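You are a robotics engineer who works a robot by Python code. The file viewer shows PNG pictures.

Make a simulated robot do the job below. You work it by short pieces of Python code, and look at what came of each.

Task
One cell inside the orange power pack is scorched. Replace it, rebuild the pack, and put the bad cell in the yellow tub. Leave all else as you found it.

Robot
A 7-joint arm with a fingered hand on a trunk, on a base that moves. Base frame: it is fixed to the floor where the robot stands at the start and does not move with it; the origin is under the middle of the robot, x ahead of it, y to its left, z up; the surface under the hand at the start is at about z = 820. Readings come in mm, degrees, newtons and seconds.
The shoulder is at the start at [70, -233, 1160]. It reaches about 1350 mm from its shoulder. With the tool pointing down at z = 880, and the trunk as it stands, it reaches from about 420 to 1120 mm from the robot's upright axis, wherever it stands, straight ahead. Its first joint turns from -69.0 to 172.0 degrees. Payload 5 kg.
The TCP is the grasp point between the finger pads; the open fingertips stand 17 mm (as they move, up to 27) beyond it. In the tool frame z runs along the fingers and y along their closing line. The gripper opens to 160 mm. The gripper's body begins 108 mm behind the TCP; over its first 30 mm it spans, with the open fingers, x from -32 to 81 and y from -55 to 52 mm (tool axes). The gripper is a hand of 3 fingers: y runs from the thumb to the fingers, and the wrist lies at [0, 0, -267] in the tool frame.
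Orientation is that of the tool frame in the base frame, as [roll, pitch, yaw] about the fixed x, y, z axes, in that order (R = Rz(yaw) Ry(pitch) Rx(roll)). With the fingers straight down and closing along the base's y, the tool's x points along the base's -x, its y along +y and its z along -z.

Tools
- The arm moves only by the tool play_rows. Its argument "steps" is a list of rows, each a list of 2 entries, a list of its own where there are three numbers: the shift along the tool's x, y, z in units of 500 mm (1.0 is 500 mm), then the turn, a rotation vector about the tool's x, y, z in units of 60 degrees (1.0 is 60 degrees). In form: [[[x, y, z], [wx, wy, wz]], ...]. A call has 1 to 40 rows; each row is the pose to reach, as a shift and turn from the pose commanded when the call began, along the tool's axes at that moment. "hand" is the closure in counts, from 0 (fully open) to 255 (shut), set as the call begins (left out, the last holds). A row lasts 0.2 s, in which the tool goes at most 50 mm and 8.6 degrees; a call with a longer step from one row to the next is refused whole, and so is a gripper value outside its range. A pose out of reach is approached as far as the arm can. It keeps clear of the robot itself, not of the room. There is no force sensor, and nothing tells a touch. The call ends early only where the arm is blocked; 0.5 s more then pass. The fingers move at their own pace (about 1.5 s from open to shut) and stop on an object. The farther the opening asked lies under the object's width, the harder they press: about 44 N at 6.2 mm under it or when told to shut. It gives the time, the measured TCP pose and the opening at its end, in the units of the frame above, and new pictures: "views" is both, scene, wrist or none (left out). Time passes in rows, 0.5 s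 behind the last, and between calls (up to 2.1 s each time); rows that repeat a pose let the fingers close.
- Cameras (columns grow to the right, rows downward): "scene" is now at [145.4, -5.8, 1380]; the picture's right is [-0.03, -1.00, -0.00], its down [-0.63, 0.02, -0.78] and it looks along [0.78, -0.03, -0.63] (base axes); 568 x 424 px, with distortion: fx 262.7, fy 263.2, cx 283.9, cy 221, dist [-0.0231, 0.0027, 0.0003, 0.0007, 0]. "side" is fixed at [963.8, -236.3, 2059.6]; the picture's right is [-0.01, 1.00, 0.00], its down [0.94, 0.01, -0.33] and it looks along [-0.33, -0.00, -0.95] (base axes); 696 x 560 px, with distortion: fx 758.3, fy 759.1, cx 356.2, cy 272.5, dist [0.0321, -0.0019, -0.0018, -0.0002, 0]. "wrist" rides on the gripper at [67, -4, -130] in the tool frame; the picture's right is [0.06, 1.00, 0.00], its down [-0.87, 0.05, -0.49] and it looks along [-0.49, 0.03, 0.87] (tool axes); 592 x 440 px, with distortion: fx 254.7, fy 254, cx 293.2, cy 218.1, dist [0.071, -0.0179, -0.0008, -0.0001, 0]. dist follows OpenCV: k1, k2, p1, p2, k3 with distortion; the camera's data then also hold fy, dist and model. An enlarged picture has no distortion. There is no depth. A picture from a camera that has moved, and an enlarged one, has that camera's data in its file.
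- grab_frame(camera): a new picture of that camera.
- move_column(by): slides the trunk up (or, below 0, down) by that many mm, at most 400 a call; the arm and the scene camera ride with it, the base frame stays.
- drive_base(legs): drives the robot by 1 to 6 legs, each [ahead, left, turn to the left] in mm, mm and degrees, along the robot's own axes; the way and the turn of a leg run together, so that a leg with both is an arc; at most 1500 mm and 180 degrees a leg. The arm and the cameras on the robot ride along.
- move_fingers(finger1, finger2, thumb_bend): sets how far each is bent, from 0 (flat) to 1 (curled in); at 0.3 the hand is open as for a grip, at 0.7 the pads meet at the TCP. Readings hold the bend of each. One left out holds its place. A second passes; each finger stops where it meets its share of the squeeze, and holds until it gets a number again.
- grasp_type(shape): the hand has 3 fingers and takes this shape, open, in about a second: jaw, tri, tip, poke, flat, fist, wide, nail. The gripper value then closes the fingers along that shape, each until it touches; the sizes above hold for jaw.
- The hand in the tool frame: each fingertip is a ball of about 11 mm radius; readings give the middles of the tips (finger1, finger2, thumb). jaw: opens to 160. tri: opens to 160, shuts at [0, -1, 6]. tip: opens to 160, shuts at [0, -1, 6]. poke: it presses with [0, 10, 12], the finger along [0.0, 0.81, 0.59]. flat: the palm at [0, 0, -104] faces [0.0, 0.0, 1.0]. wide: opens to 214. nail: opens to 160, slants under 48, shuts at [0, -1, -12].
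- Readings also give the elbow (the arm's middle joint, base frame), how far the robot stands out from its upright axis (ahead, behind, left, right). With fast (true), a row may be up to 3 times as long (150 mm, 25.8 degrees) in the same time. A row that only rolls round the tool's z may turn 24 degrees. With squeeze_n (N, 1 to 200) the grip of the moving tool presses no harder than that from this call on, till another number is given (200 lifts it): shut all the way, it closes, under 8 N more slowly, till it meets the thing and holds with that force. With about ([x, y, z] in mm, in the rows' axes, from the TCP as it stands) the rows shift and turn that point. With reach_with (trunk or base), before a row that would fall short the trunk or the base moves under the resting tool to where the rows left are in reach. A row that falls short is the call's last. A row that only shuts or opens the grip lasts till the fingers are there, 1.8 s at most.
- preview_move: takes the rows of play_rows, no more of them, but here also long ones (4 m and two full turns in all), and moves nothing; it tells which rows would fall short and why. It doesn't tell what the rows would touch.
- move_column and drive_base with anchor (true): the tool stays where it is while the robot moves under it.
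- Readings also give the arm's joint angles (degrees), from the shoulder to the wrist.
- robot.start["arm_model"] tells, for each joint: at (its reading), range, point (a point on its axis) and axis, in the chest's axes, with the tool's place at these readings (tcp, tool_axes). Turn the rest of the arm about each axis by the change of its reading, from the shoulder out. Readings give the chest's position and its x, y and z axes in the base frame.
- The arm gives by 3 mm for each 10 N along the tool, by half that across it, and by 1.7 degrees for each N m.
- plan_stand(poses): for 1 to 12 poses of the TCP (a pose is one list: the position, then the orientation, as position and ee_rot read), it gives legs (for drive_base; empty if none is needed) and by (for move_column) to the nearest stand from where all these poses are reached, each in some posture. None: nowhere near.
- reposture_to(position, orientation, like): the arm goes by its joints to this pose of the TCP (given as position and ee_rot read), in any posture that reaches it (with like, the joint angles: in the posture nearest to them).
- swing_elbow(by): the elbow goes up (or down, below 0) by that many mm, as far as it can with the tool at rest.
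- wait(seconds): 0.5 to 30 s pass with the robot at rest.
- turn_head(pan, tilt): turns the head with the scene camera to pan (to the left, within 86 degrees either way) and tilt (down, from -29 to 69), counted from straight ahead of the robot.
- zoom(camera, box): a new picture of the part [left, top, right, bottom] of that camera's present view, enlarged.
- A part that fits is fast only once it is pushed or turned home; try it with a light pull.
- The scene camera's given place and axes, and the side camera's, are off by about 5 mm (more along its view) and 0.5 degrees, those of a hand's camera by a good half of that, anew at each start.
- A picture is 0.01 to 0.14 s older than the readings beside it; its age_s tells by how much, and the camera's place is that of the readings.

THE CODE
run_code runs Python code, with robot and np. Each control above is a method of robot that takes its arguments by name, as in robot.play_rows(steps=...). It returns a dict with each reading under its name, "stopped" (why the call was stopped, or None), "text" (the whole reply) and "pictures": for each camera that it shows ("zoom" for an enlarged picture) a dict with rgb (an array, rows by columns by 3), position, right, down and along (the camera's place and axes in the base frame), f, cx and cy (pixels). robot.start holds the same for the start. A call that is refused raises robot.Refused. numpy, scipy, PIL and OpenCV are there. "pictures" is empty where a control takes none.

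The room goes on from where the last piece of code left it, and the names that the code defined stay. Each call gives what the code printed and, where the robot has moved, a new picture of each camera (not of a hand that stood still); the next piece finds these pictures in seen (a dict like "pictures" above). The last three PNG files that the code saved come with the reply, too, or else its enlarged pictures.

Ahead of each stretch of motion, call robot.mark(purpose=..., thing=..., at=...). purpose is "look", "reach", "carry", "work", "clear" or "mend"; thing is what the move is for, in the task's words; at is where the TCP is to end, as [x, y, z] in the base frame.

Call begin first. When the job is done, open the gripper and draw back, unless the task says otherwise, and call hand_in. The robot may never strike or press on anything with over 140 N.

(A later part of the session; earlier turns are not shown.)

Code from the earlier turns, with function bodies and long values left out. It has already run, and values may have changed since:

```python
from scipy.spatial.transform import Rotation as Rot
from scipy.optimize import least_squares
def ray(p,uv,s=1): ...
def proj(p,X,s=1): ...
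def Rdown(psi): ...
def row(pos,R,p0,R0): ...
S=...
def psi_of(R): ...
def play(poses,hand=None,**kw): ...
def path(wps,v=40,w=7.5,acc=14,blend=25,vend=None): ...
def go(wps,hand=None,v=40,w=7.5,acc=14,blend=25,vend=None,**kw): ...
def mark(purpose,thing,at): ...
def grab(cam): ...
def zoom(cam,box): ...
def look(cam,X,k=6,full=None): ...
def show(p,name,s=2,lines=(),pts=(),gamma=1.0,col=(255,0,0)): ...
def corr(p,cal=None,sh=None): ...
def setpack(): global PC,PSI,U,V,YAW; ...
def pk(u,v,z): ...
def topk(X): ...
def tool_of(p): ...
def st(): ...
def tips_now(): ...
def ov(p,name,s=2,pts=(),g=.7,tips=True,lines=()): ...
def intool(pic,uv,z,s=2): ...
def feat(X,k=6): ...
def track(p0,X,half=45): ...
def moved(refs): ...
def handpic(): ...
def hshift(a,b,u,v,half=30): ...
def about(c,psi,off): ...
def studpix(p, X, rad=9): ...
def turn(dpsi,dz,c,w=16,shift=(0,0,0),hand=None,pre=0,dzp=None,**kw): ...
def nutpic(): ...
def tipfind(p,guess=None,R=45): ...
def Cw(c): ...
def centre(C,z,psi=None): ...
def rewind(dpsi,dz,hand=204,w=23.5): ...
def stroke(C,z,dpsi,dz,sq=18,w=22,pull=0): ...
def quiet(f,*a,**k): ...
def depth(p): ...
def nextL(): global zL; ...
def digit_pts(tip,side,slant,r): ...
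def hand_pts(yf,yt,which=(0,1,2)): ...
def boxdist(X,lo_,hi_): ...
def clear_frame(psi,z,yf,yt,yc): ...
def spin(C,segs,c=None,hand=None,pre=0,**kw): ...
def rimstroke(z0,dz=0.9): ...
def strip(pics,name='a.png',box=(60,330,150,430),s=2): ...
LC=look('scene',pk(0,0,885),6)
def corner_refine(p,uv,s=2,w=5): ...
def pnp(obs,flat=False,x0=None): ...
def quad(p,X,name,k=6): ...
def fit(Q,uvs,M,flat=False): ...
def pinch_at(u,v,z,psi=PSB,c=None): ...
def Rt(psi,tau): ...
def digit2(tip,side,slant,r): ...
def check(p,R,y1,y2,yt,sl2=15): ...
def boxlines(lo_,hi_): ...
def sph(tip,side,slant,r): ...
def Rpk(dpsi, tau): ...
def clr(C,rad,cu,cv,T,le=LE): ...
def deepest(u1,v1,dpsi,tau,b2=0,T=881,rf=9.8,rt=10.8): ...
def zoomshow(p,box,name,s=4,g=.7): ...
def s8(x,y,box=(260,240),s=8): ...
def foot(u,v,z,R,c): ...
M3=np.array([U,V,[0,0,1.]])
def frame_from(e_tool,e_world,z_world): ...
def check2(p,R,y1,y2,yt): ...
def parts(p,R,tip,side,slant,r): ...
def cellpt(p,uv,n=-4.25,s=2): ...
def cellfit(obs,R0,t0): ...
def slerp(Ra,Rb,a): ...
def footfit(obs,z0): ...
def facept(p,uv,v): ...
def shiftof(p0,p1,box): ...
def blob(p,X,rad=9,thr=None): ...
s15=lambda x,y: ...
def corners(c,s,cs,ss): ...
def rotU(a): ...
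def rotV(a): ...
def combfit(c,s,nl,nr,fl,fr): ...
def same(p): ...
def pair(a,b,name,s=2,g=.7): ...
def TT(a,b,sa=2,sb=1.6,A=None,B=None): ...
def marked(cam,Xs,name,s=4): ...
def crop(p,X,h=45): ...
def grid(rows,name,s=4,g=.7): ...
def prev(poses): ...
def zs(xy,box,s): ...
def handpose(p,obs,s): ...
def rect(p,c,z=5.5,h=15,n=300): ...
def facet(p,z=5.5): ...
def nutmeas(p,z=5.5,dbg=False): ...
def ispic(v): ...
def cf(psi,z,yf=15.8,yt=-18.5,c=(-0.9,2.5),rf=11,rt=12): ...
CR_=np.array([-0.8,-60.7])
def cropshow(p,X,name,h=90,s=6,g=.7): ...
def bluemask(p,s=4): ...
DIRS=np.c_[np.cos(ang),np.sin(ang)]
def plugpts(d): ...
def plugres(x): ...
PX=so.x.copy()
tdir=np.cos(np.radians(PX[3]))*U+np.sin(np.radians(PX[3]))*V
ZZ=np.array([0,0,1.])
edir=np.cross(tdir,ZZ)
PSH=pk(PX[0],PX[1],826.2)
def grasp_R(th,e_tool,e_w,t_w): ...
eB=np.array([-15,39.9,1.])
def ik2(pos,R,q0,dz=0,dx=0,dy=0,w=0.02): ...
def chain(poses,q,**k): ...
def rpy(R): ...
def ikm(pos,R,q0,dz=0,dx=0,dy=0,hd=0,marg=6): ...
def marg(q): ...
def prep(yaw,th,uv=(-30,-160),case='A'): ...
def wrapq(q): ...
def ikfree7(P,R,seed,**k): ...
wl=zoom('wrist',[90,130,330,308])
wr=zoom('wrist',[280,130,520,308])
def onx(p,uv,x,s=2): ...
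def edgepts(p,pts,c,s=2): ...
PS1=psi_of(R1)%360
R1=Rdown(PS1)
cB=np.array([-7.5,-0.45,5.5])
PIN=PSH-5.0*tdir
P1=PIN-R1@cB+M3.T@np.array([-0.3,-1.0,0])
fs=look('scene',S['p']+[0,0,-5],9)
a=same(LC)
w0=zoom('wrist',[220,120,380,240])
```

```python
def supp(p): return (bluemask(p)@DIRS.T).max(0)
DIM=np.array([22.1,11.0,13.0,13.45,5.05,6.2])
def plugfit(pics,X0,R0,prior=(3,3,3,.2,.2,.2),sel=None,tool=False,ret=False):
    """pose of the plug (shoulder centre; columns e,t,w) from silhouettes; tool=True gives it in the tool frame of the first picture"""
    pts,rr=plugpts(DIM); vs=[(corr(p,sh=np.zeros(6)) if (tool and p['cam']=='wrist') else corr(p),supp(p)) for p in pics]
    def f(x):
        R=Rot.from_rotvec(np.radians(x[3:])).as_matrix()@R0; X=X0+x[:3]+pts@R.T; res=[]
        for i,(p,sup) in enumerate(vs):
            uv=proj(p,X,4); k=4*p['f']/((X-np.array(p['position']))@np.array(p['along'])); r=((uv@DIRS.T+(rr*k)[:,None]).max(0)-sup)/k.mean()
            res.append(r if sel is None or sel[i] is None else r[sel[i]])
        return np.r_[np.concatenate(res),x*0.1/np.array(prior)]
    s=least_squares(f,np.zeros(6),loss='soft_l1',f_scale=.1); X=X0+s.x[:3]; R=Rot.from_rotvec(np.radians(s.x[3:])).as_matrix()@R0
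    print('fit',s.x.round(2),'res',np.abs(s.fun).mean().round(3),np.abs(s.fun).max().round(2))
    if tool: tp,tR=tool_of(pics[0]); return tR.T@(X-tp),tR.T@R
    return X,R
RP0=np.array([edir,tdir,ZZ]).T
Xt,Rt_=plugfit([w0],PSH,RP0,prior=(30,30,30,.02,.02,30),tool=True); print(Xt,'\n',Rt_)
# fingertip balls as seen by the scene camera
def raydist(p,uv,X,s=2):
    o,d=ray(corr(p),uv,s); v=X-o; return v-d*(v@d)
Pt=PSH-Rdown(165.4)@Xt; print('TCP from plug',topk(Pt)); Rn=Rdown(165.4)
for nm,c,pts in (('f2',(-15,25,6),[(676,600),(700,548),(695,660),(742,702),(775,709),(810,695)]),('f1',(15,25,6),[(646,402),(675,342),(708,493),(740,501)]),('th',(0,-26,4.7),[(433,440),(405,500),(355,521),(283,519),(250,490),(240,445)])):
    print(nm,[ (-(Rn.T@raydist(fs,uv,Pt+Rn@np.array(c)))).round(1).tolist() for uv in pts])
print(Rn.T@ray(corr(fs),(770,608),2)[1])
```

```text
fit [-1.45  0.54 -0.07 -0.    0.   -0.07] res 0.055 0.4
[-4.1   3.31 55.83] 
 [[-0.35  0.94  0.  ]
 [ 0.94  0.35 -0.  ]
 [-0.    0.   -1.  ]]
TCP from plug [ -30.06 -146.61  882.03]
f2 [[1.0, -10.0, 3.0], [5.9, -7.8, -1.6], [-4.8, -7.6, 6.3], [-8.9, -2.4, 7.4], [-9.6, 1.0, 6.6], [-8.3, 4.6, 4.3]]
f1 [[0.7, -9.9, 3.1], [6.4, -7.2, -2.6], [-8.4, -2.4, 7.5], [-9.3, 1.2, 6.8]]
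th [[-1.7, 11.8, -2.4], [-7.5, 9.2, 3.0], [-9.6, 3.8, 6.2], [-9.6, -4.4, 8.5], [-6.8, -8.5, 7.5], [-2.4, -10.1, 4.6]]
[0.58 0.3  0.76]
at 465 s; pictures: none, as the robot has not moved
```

```python
def digit3(tip,side):
    tip=np.array(tip,float); th=side<0; r=11.8 if th else 10.5; sl=np.radians(26 if th else 44)
    ax=np.array([0,-side*np.sin(sl),np.cos(sl)]); do=np.array([0,side*np.cos(sl),np.sin(sl)])
    out=[(tip-ax*s,r) for s in (0,4,8,12,16)]
    for a_,hw in ((-3,4),(1,5.5),(5,5.5),(8,4.5)):
        for x in (-hw,0,hw): out.append((tip+ax*(a_+(1.5 if th else 0))+do*(r-0.6)+[x,0,0],1.0))
    j=tip-ax*26; k=np.array([tip[0],side*(52+0.5*(abs(tip[1])-17)),-52.])
    for c,rr,hl in ((j,12 if th else 10.3,12 if th else 11),(k,13.5 if th else 11.5,15 if th else 12)):
        for an in np.radians(np.arange(0,360,20)):
            for x in (-hl,0,hl): out.append((c+[x,rr*np.cos(an),rr*np.sin(an)],0.1))
    out+=[(j+(k-j)*a_,12) for a_ in (.3,.5,.7)]
    return np.array([o[0] for o in out]),np.array([o[1] for o in out])
def sd_box(X,l,h): d=np.maximum(np.array(l)-X,X-np.array(h)); return np.linalg.norm(np.maximum(d,0),axis=1)+np.minimum(d.max(1),0)
def sd_cyl(X,c,r,top): d=np.c_[np.hypot(X[:,0]-c[0],X[:,1]-c[1])-r+.6,X[:,2]-top+.6]; return np.linalg.norm(np.maximum(d,0),axis=1)+np.minimum(d.max(1),0)-.6
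def packclear(Xp,rr):
    return [(sd_cyl(Xp,(-0.5,-60.3),12.9,934.4)-rr).min(),(sd_box(Xp,(-10.9,-35,900),(8.9,-7,926.5))-rr).min(),(sd_box(Xp,(-30.7,-75,800),(29,75,920.5))-rr).min()]
PORT=np.array([-1.0,-21.0,926.5])
def inspose(th1,beta,w0,t0,depth,right='finger'):
    """pack axes. hand comes from +u"""
    sx=-15 if right=='finger' else 15; et=np.array([sx,40.6,1.2]); ct=np.array([sx/2,-0.65,5.4])
    Rb=Rot.from_euler('x',-beta,degrees=True).as_matrix()
    ew=np.array([0,-1.,0]) if right=='finger' else np.array([0,1.,0])
    R=Rb@frame_from(et,ew,[-np.sin(np.radians(th1)),0,-np.cos(np.radians(th1))])
    c=PORT+[0,0,-depth]+Rb@np.array([w0,0,5.05-t0])-R@(et/np.linalg.norm(et))*0.65
    return c-R@ct,R,sx
def insclear(*a,**k):
    P,R,sx=inspose(*a,**k); F=digit3((sx,19.65,6),1); T=digit3((0,-20.95,4.8),-1)
    return np.array([packclear(P+D[0]@R.T,D[1]) for D in (F,T)])
for right in ('finger','thumb'):
  for th1 in (30,40,50,60):
    row_=[]
    for beta in (0,5,10,15):
      for w0 in (0,2.5):
        ds=np.arange(5,-10,-0.25); d=next(d for d in ds if insclear(th1,beta,w0,-8.5,d,right=right).min()>0.3); row_.append('b%d w%.1f:%5.2f'%(beta,w0,d))
    print(right,th1,' '.join(row_))
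for yaw in (180,165,150,135):
  for th in (35,45,55):
    P,R=prep(yaw,th,uv=(158,-191),case='B'); P=P+[0,0,8]; q,e=ikm(P,R,[115,40,-130,100,-65,60,50]); print(yaw,th,q.round().astype(int),round(e,1),round(marg(q)))
```

```text
finger 30 b0 w0.0:-4.50 b0 w2.5:-3.50 b5 w0.0:-1.00 b5 w2.5:-1.00 b10 w0.0: 0.25 b10 w2.5: 0.25 b15 w0.0:-2.25 b15 w2.5:-2.25
finger 40 b0 w0.0:-5.25 b0 w2.5:-3.75 b5 w0.0:-1.25 b5 w2.5:-1.25 b10 w0.0: 1.25 b10 w2.5: 1.25 b15 w0.0:-1.25 b15 w2.5:-1.25
finger 50 b0 w0.0:-5.00 b0 w2.5:-5.25 b5 w0.0:-1.50 b5 w2.5:-1.50 b10 w0.0: 0.75 b10 w2.5: 1.00 b15 w0.0: 0.00 b15 w2.5: 0.00
finger 60 b0 w0.0:-4.00 b0 w2.5:-5.00 b5 w0.0:-1.50 b5 w2.5:-1.50 b10 w0.0: 0.75 b10 w2.5: 0.75 b15 w0.0: 1.00 b15 w2.5: 1.00
thumb 30 b0 w0.0:-8.75 b0 w2.5:-8.75 b5 w0.0:-6.25 b5 w2.5:-6.25 b10 w0.0:-3.75 b10 w2.5:-3.75 b15 w0.0:-1.25 b15 w2.5:-1.25
thumb 40 b0 w0.0:-7.50 b0 w2.5:-7.50 b5 w0.0:-5.00 b5 w2.5:-5.00 b10 w0.0:-2.25 b10 w2.5:-2.50 b15 w0.0:-0.25 b15 w2.5:-0.25
thumb 50 b0 w0.0:-5.75 b0 w2.5:-6.25 b5 w0.0:-3.25 b5 w2.5:-3.75 b10 w0.0:-0.50 b10 w2.5:-1.00 b15 w0.0: 0.50 b15 w2.5: 0.50
thumb 60 b0 w0.0:-5.75 b0 w2.5:-5.75 b5 w0.0:-3.25 b5 w2.5:-3.25 b10 w0.0:-0.50 b10 w2.5:-0.50 b15 w0.0:-2.25 b15 w2.5:-2.25
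180 35 [ 119   37 -141   92  -78   52   30] 0.0 6
180 45 [ 116   31 -147   85  -84   63   18] 6.8 0
180 55 [ 114   31 -147   85  -84   66   19] 48.1 0
165 35 [ 118   44 -137   94  -75   51   45] 0.0 9
165 45 [ 116   37 -145   86  -78   65   35] 0.0 2
165 55 [ 113   34 -147   82  -84   73   26] 20.5 0
150 35 [ 117   51 -132   97  -71   49   62] 0.0 13
150 45 [ 115   48 -136   90  -73   61   55] 0.0 11
150 55 [ 114   42 -145   84  -73   76   46] 0.0 2
135 35 [ 115   59 -127  101  -66   44   80] 0.0 18
135 45 [ 112   58 -127   95  -66   55   75] 0.0 18
135 55 [ 109   56 -129   90  -66   66   70] 0.0 18
at 465 s; pictures: none, as the robot has not moved
```

```python
Pg=S['p']+S['R']@np.array([-1.3,2.2,43.6]); print(topk(Pg))
r=go([(Pg+[0,0,30],PS1),(Pg,PS1)],v=12,acc=6,blend=5,vend=2)
st(); w1=zoom('wrist',[230,150,370,254]); show(w1,'w.png',1.8,gamma=.7)
fs=look('scene',PIN,10); show(fs,'s.png',2,gamma=.6)
Xt,Rt_=plugfit([w1],PSH,RP0,prior=(30,30,30,.02,.02,30),tool=True); print(Xt,Xt-5*Rt_[:,1])
```

```text
[ -33.12 -151.69  839.8 ]
t 466.3 pos [ 482.2 -278.   840.9] err [-0.41  2.44  1.1 ] psi 165.40 roterr [ 0.12  0.07 -0.16] gap 28.7 stopped None
   tips [[15.5, 25.6, 5.9], [-14.9, 24.7, 6.0], [0.0, -26.3, 4.6]] q [126.6, 52.2, -128.8, 143.3, -68.1, 6.0, -80.7]
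settled TCP in pack [ -32.53 -148.88  840.75] cmd [ -33.12 -151.69  839.8 ] psi-PSI 87.61 tilt [ 0.02 -0.23]
fit [-0.54  0.95  0.27 -0.    0.   -0.22] res 0.055 0.28
[-2.55  0.16 14.27] [-7.22 -1.61 14.25]
at 466 s; pictures: scene, wrist, side, w.png, s.png
```

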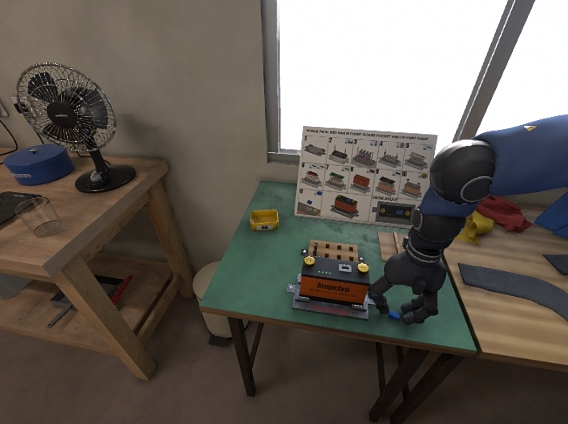

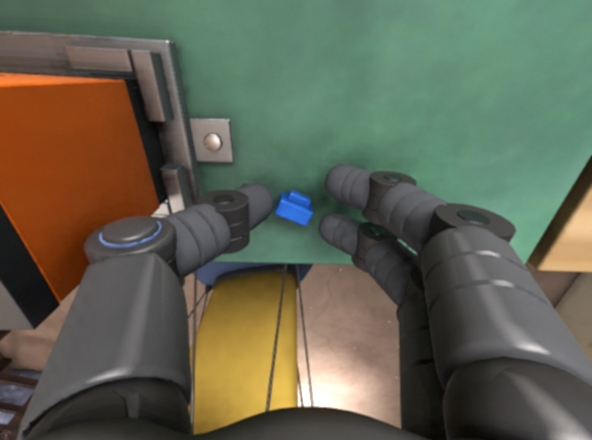

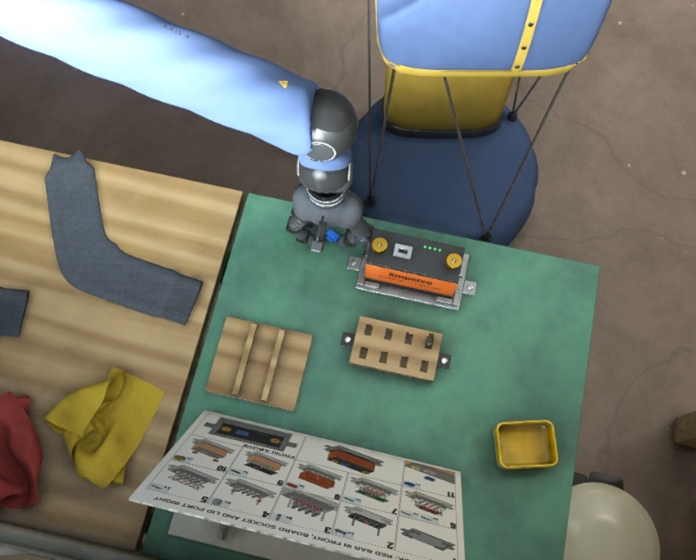

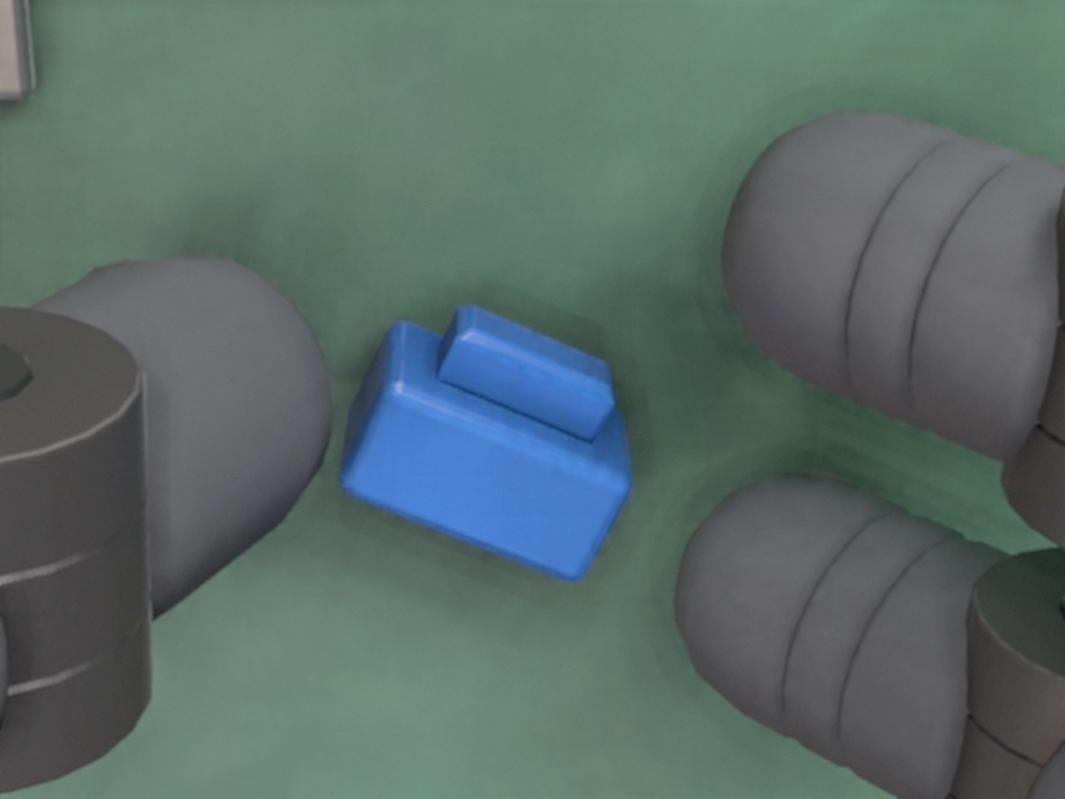

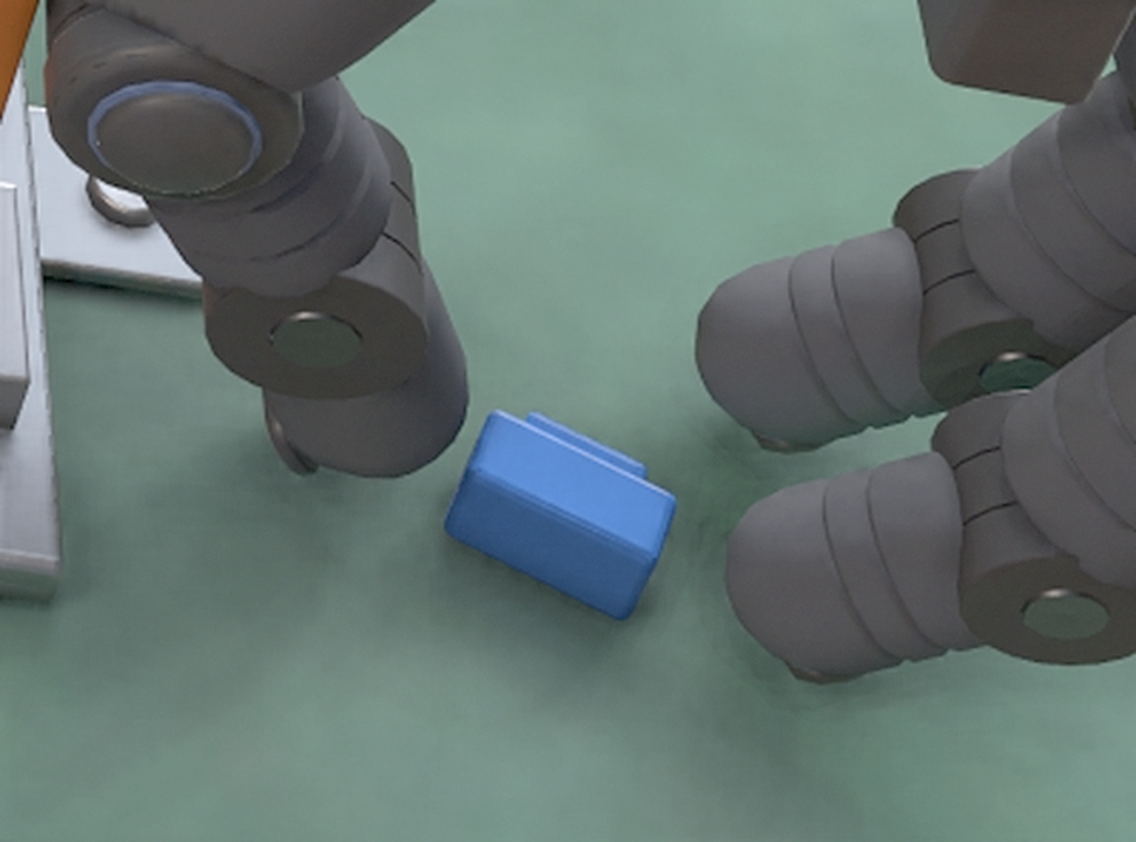

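```python
r=play([(S['p']+[0,0,-1.8],S['R']),(S['p']+[0,0,-3.0],S['R'])],255 if False else None,squeeze_n=2)
st(); w2=zoom('wrist',[230,150,370,254]); fs2=look('scene',PIN,10); show(fs2,'s.png',2,gamma=.6)
Xt,Rt_=plugfit([w2],PSH,RP0,prior=(30,30,30,.02,.02,30),tool=True); print(Xt,Xt-5*Rt_[:,1])
```

```text
t 467.0 pos [ 483.4 -279.9  838.5] err [0.79 0.54 1.7 ] psi 165.50 roterr [ 0.22  0.05 -0.06] gap 28.8 stopped None
   tips [[14.6, 23.7, 5.6], [-14.9, 24.7, 6.0], [0.0, -26.3, 4.6]] q [126.3, 52.3, -128.9, 143.3, -68.1, 5.6, -80.9]
settled TCP in pack [ -32.39 -150.62  837.77] cmd [ -33.12 -151.69  836.8 ] psi-PSI 87.58 tilt [ 0.08 -0.22]
fit [-0.48 -0.04 -0.04  0.    0.   -0.12] res 0.051 0.25
[-2.44 -0.63 11.61] [-7.12 -2.39 11.6 ]
at 467 s; pictures: scene, wrist, side, s.png
```

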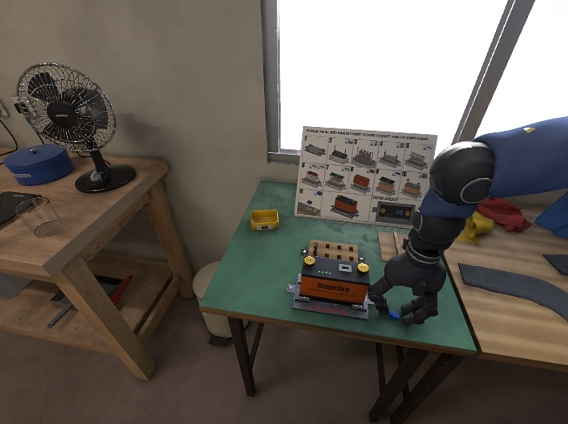

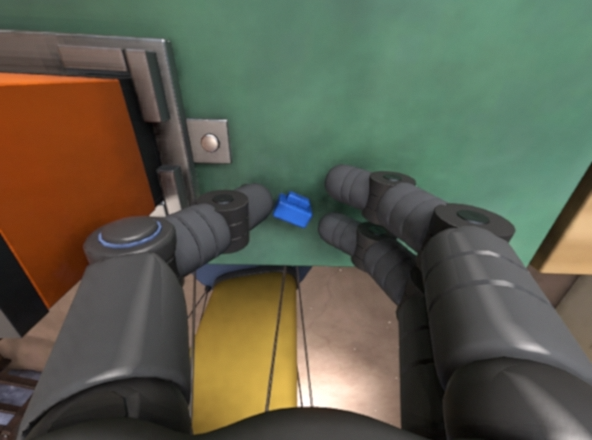

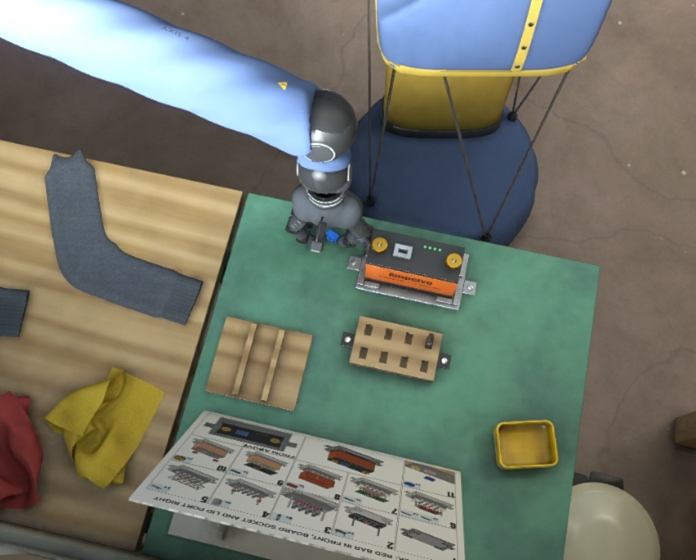

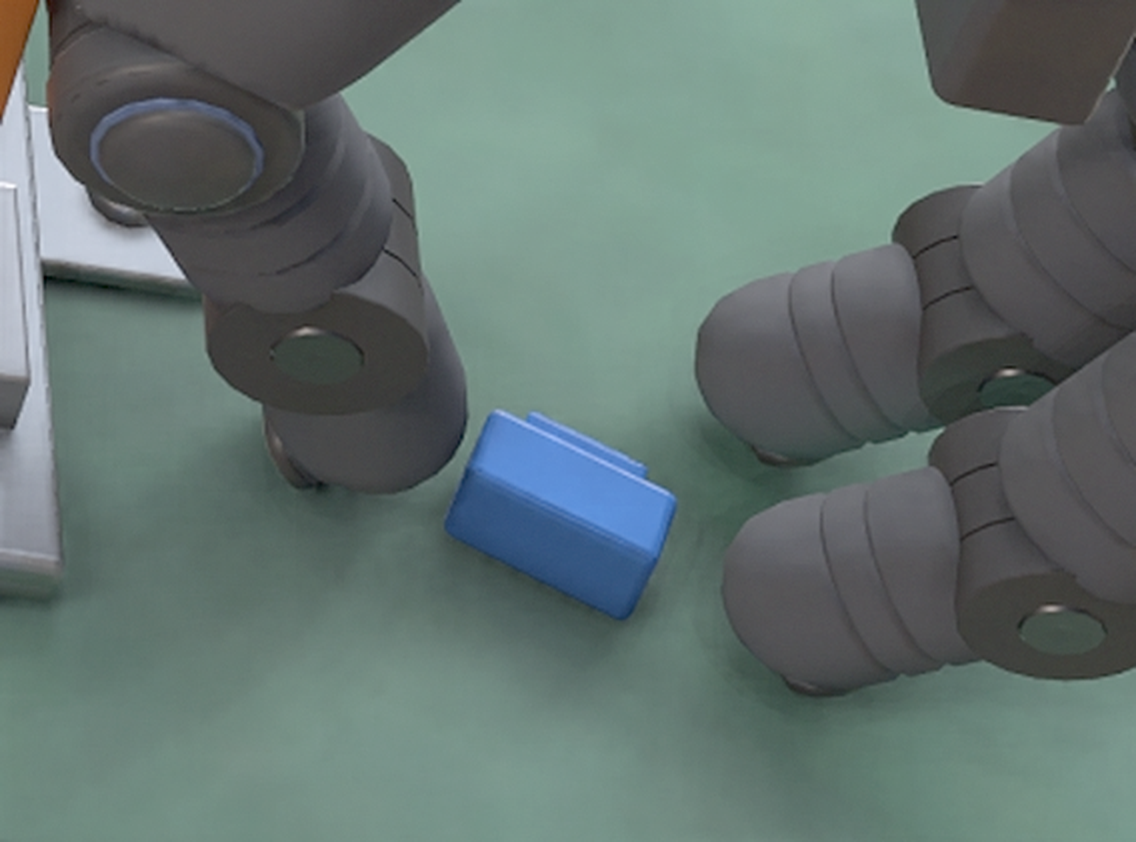

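```python
YR=150.0; PS2=PS1+(YR-360-PX[3]); print(PS2)
t2=np.cos(np.radians(YR))*U+np.sin(np.radians(YR))*V; e2=np.cross(t2,ZZ)
R2=Rdown(PS2); cpl=np.array([-7.3,-0.9,0])
P2r=pk(157-0.2,-190.8-1.2,849.3)-R2@cpl
wp=[(S['p']+[0,0,14]-3*V,PS1-6),(pk(10,-168,866),105),(pk(120,-190,866),15),(P2r+[0,0,9],PS2),(P2r,PS2)]
ps=path(wp,v=40,w=18,acc=14,blend=8,vend=5); print(len(ps))
pv=robot.preview_move(steps=[row(p,R,S['p'],S['R']) for p,R in ps[:9]]); print(pv['text'][:300])
r=robot.move_fingers(finger2=0.675,thumb_bend=0.675); print(r['t'],r['fingertips'],r['bend'])
w3=zoom('wrist',[230,150,370,254]); show(w3,'w.png',1.8,gamma=.7)
```

```text
-21.4558031014125
16
every row is in reach
fingertips at the last pose, as now bent (base frame): [[579.0, -328.0, 861.0], [604.0, -312.0, 861.0], [618.0, -362.0, 862.0]]
467.9 [[14.6, 23.7, 5.6], [-15.5, 23.0, 6.3], [0.0, -26.3, 4.6]] [0.63, 0.64, 0.63]
at 468 s; pictures: scene, wrist, side, w.png
```

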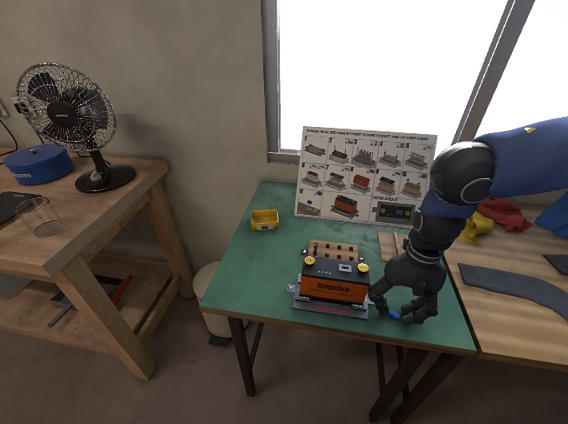

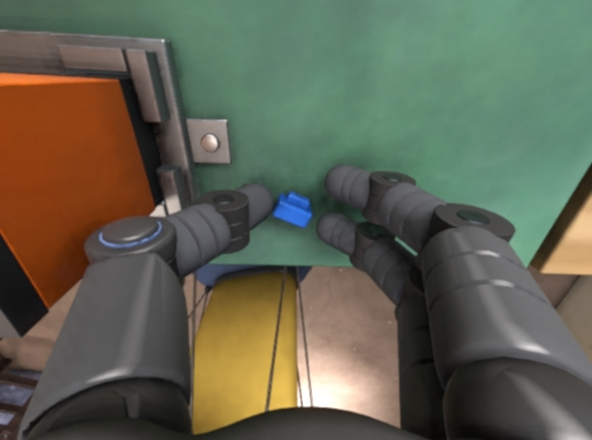

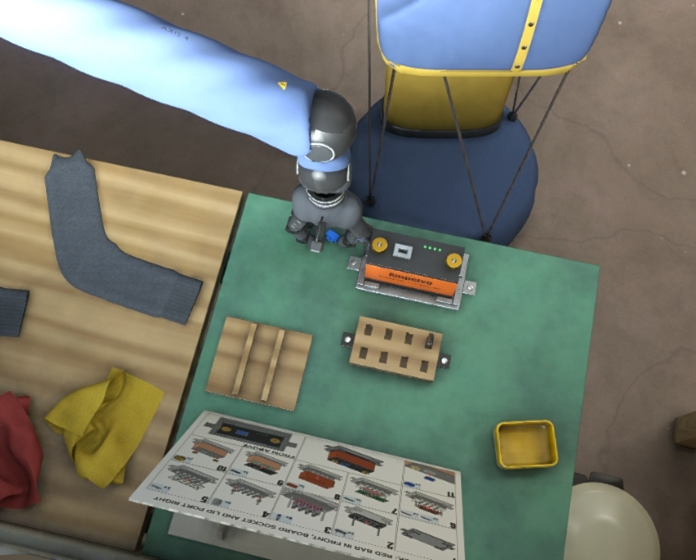

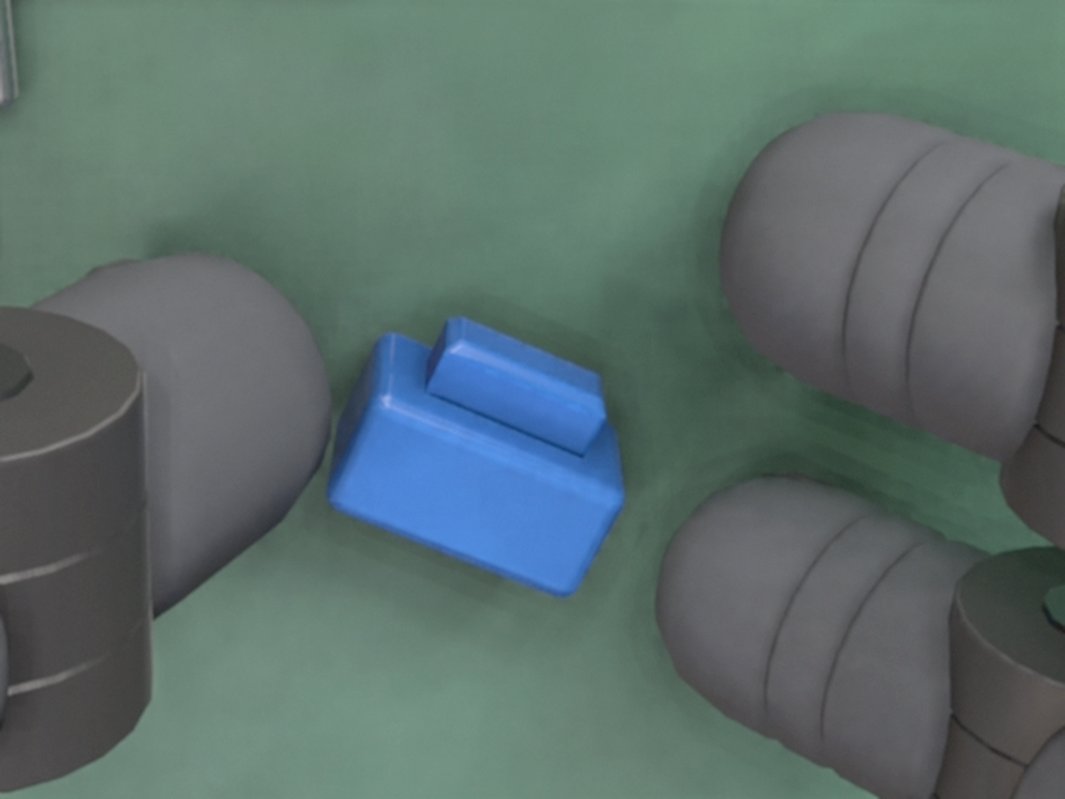

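```python
r=play([(S['p']+[0,0,0.15],S['R'])]*3,None,squeeze_n=4)
w3=zoom('wrist',[230,150,370,254]); show(w3,'w.png',1.8,gamma=.7)
```

```text
t 468.6 pos [ 483.4 -279.9  838.5] err [0.79 0.54 1.55] psi 165.40 roterr [ 0.19 -0.05 -0.16] gap 37.4 stopped None
   tips [[14.6, 23.7, 5.6], [-15.0, 20.3, 5.5], [0.0, -26.3, 4.6]] q [126.3, 52.4, -128.9, 143.3, -68.1, 5.6, -80.9]
at 469 s; pictures: scene, wrist, side, w.png
```

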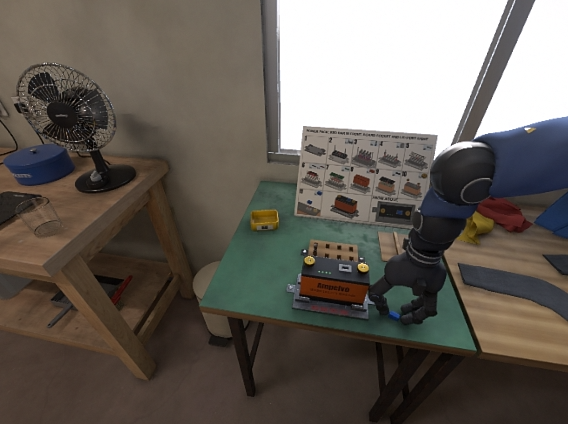

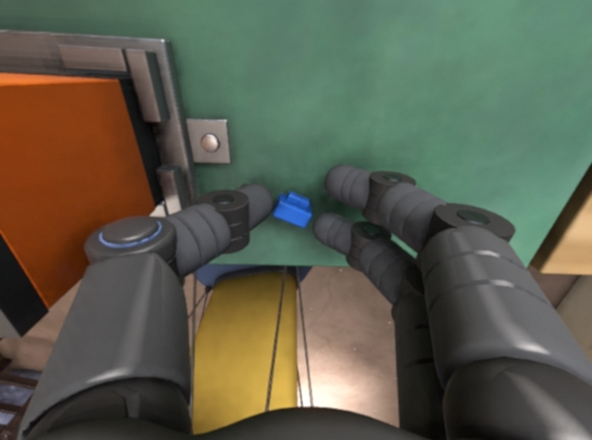

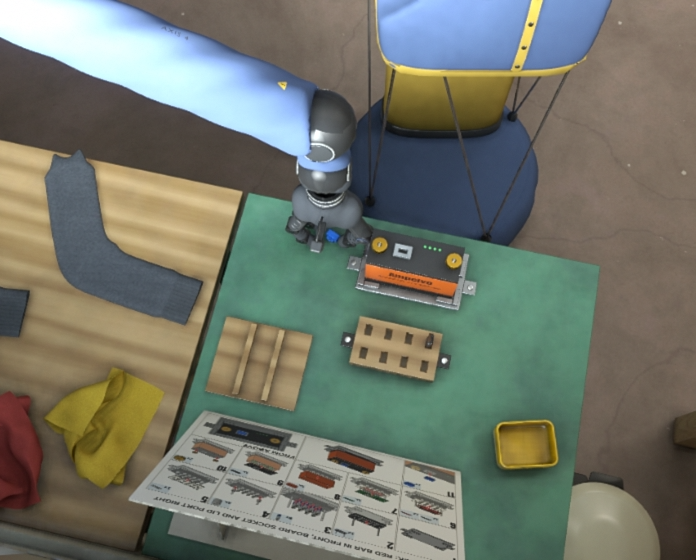

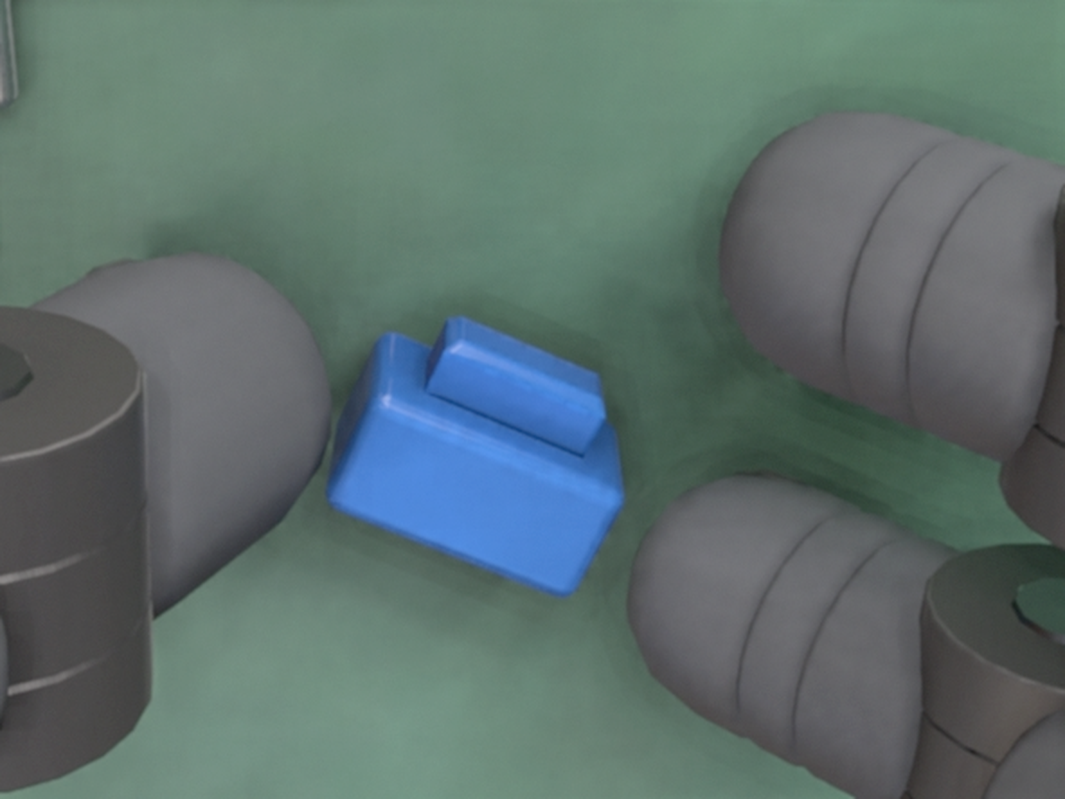

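```python
r=robot.move_fingers(finger2=0.70,thumb_bend=0.675); print(r['t'],r['fingertips'],r['bend'])
w3=zoom('wrist',[230,150,370,254]); show(w3,'w.png',1.8,gamma=.7)
```

```text
469.5 [[14.6, 23.7, 5.6], [-15.1, 15.7, 5.9], [-0.2, -25.1, 5.8]] [0.63, 0.67, 0.64]
at 470 s; pictures: scene, wrist, side, w.png
```

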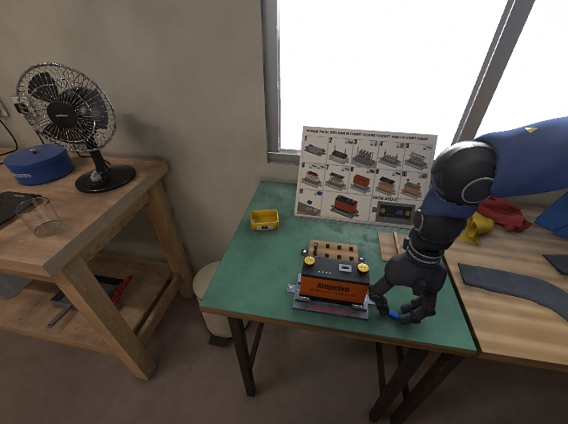

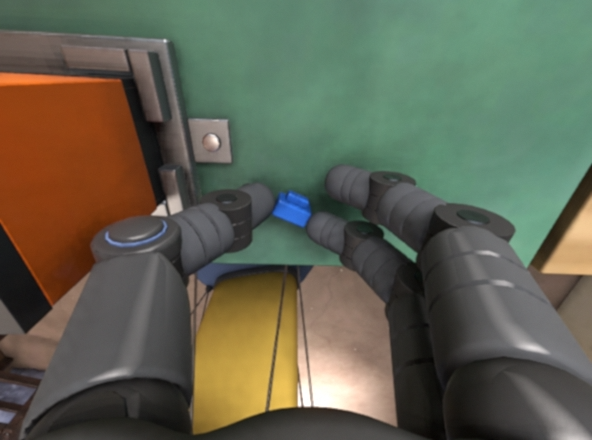

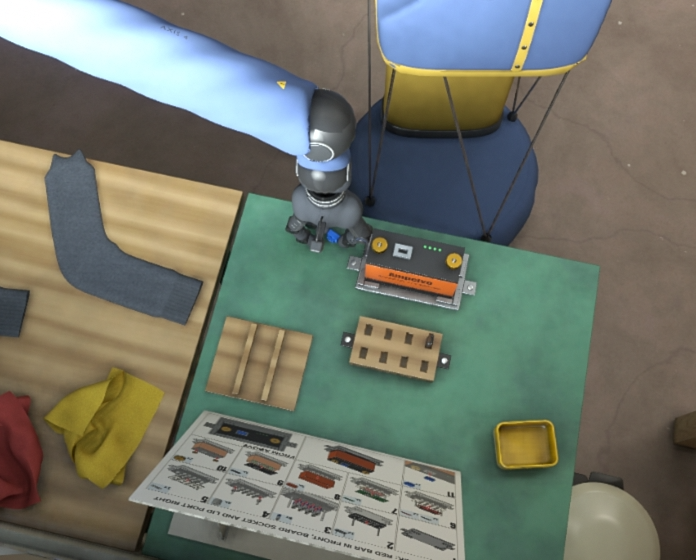

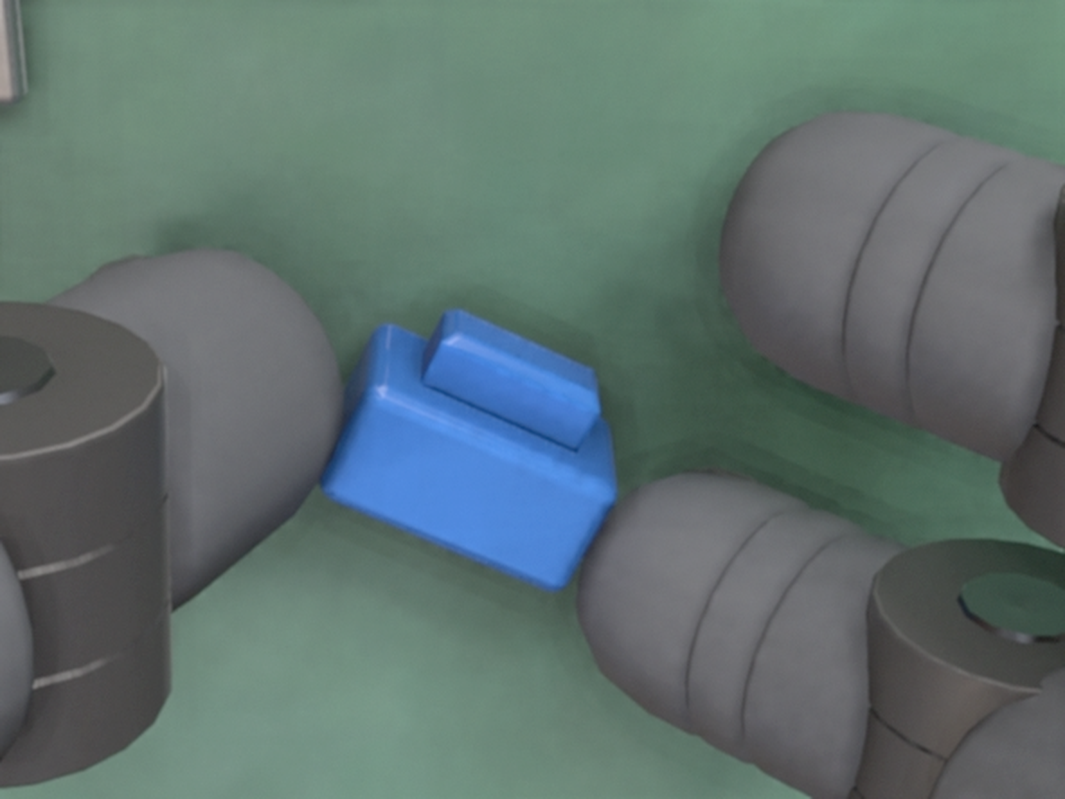

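```python
WB=[230,150,370,254]
w3=zoom('wrist',WB)
Xt,Rt_=plugfit([w3],PSH,RP0,prior=(30,30,30,.02,.02,30),tool=True); cm=Xt-4.6*Rt_[:,1]; print(Xt,cm)
P2r=pk(157-0.2,-190.8-1.2,832.6+Xt[2]+6.5-1.4)-R2@np.array([cm[0],cm[1],0])
wp=[(S['p']+[0,0,14]-3*V,PS1-6),(pk(10,-168,866),105),(pk(120,-190,866),15),(P2r+[0,0,9],PS2),(P2r,PS2)]
mark('carry','blue plug',P2r)
r=play(path(wp,v=40,w=18,acc=14,blend=8,vend=5),None,fast=True,squeeze_n=3); S['psi']=PS2
w4=zoom('wrist',WB); pair(w3,w4,'w.png',1.3)
fs=look('scene',pk(157,-191,838),10); show(fs,'s.png',2,gamma=.6)
fd=look('side',pk(157,-191,838),10); show(fd,'d.png',1.5,gamma=.6)
```

```text
fit [ 5.15  2.37 11.85 -0.    0.   10.21] res 0.462 2.2
[ 3.54 -3.54  0.33] [-0.99 -4.37  0.32]
t 473.2 pos [ 661.1 -354.5  842.3] err [0.52 0.63 4.27] psi -21.80 roterr [-0.46  0.18 -0.34] gap 36.7 stopped None
   tips [[14.6, 23.7, 5.6], [-14.9, 14.6, 5.7], [0.4, -25.4, 4.8]] q [121.4, 52.4, -127.3, 118.0, -71.8, 10.7, 83.0]
at 474 s; pictures: scene, wrist, side, w.png, s.png, d.png
```

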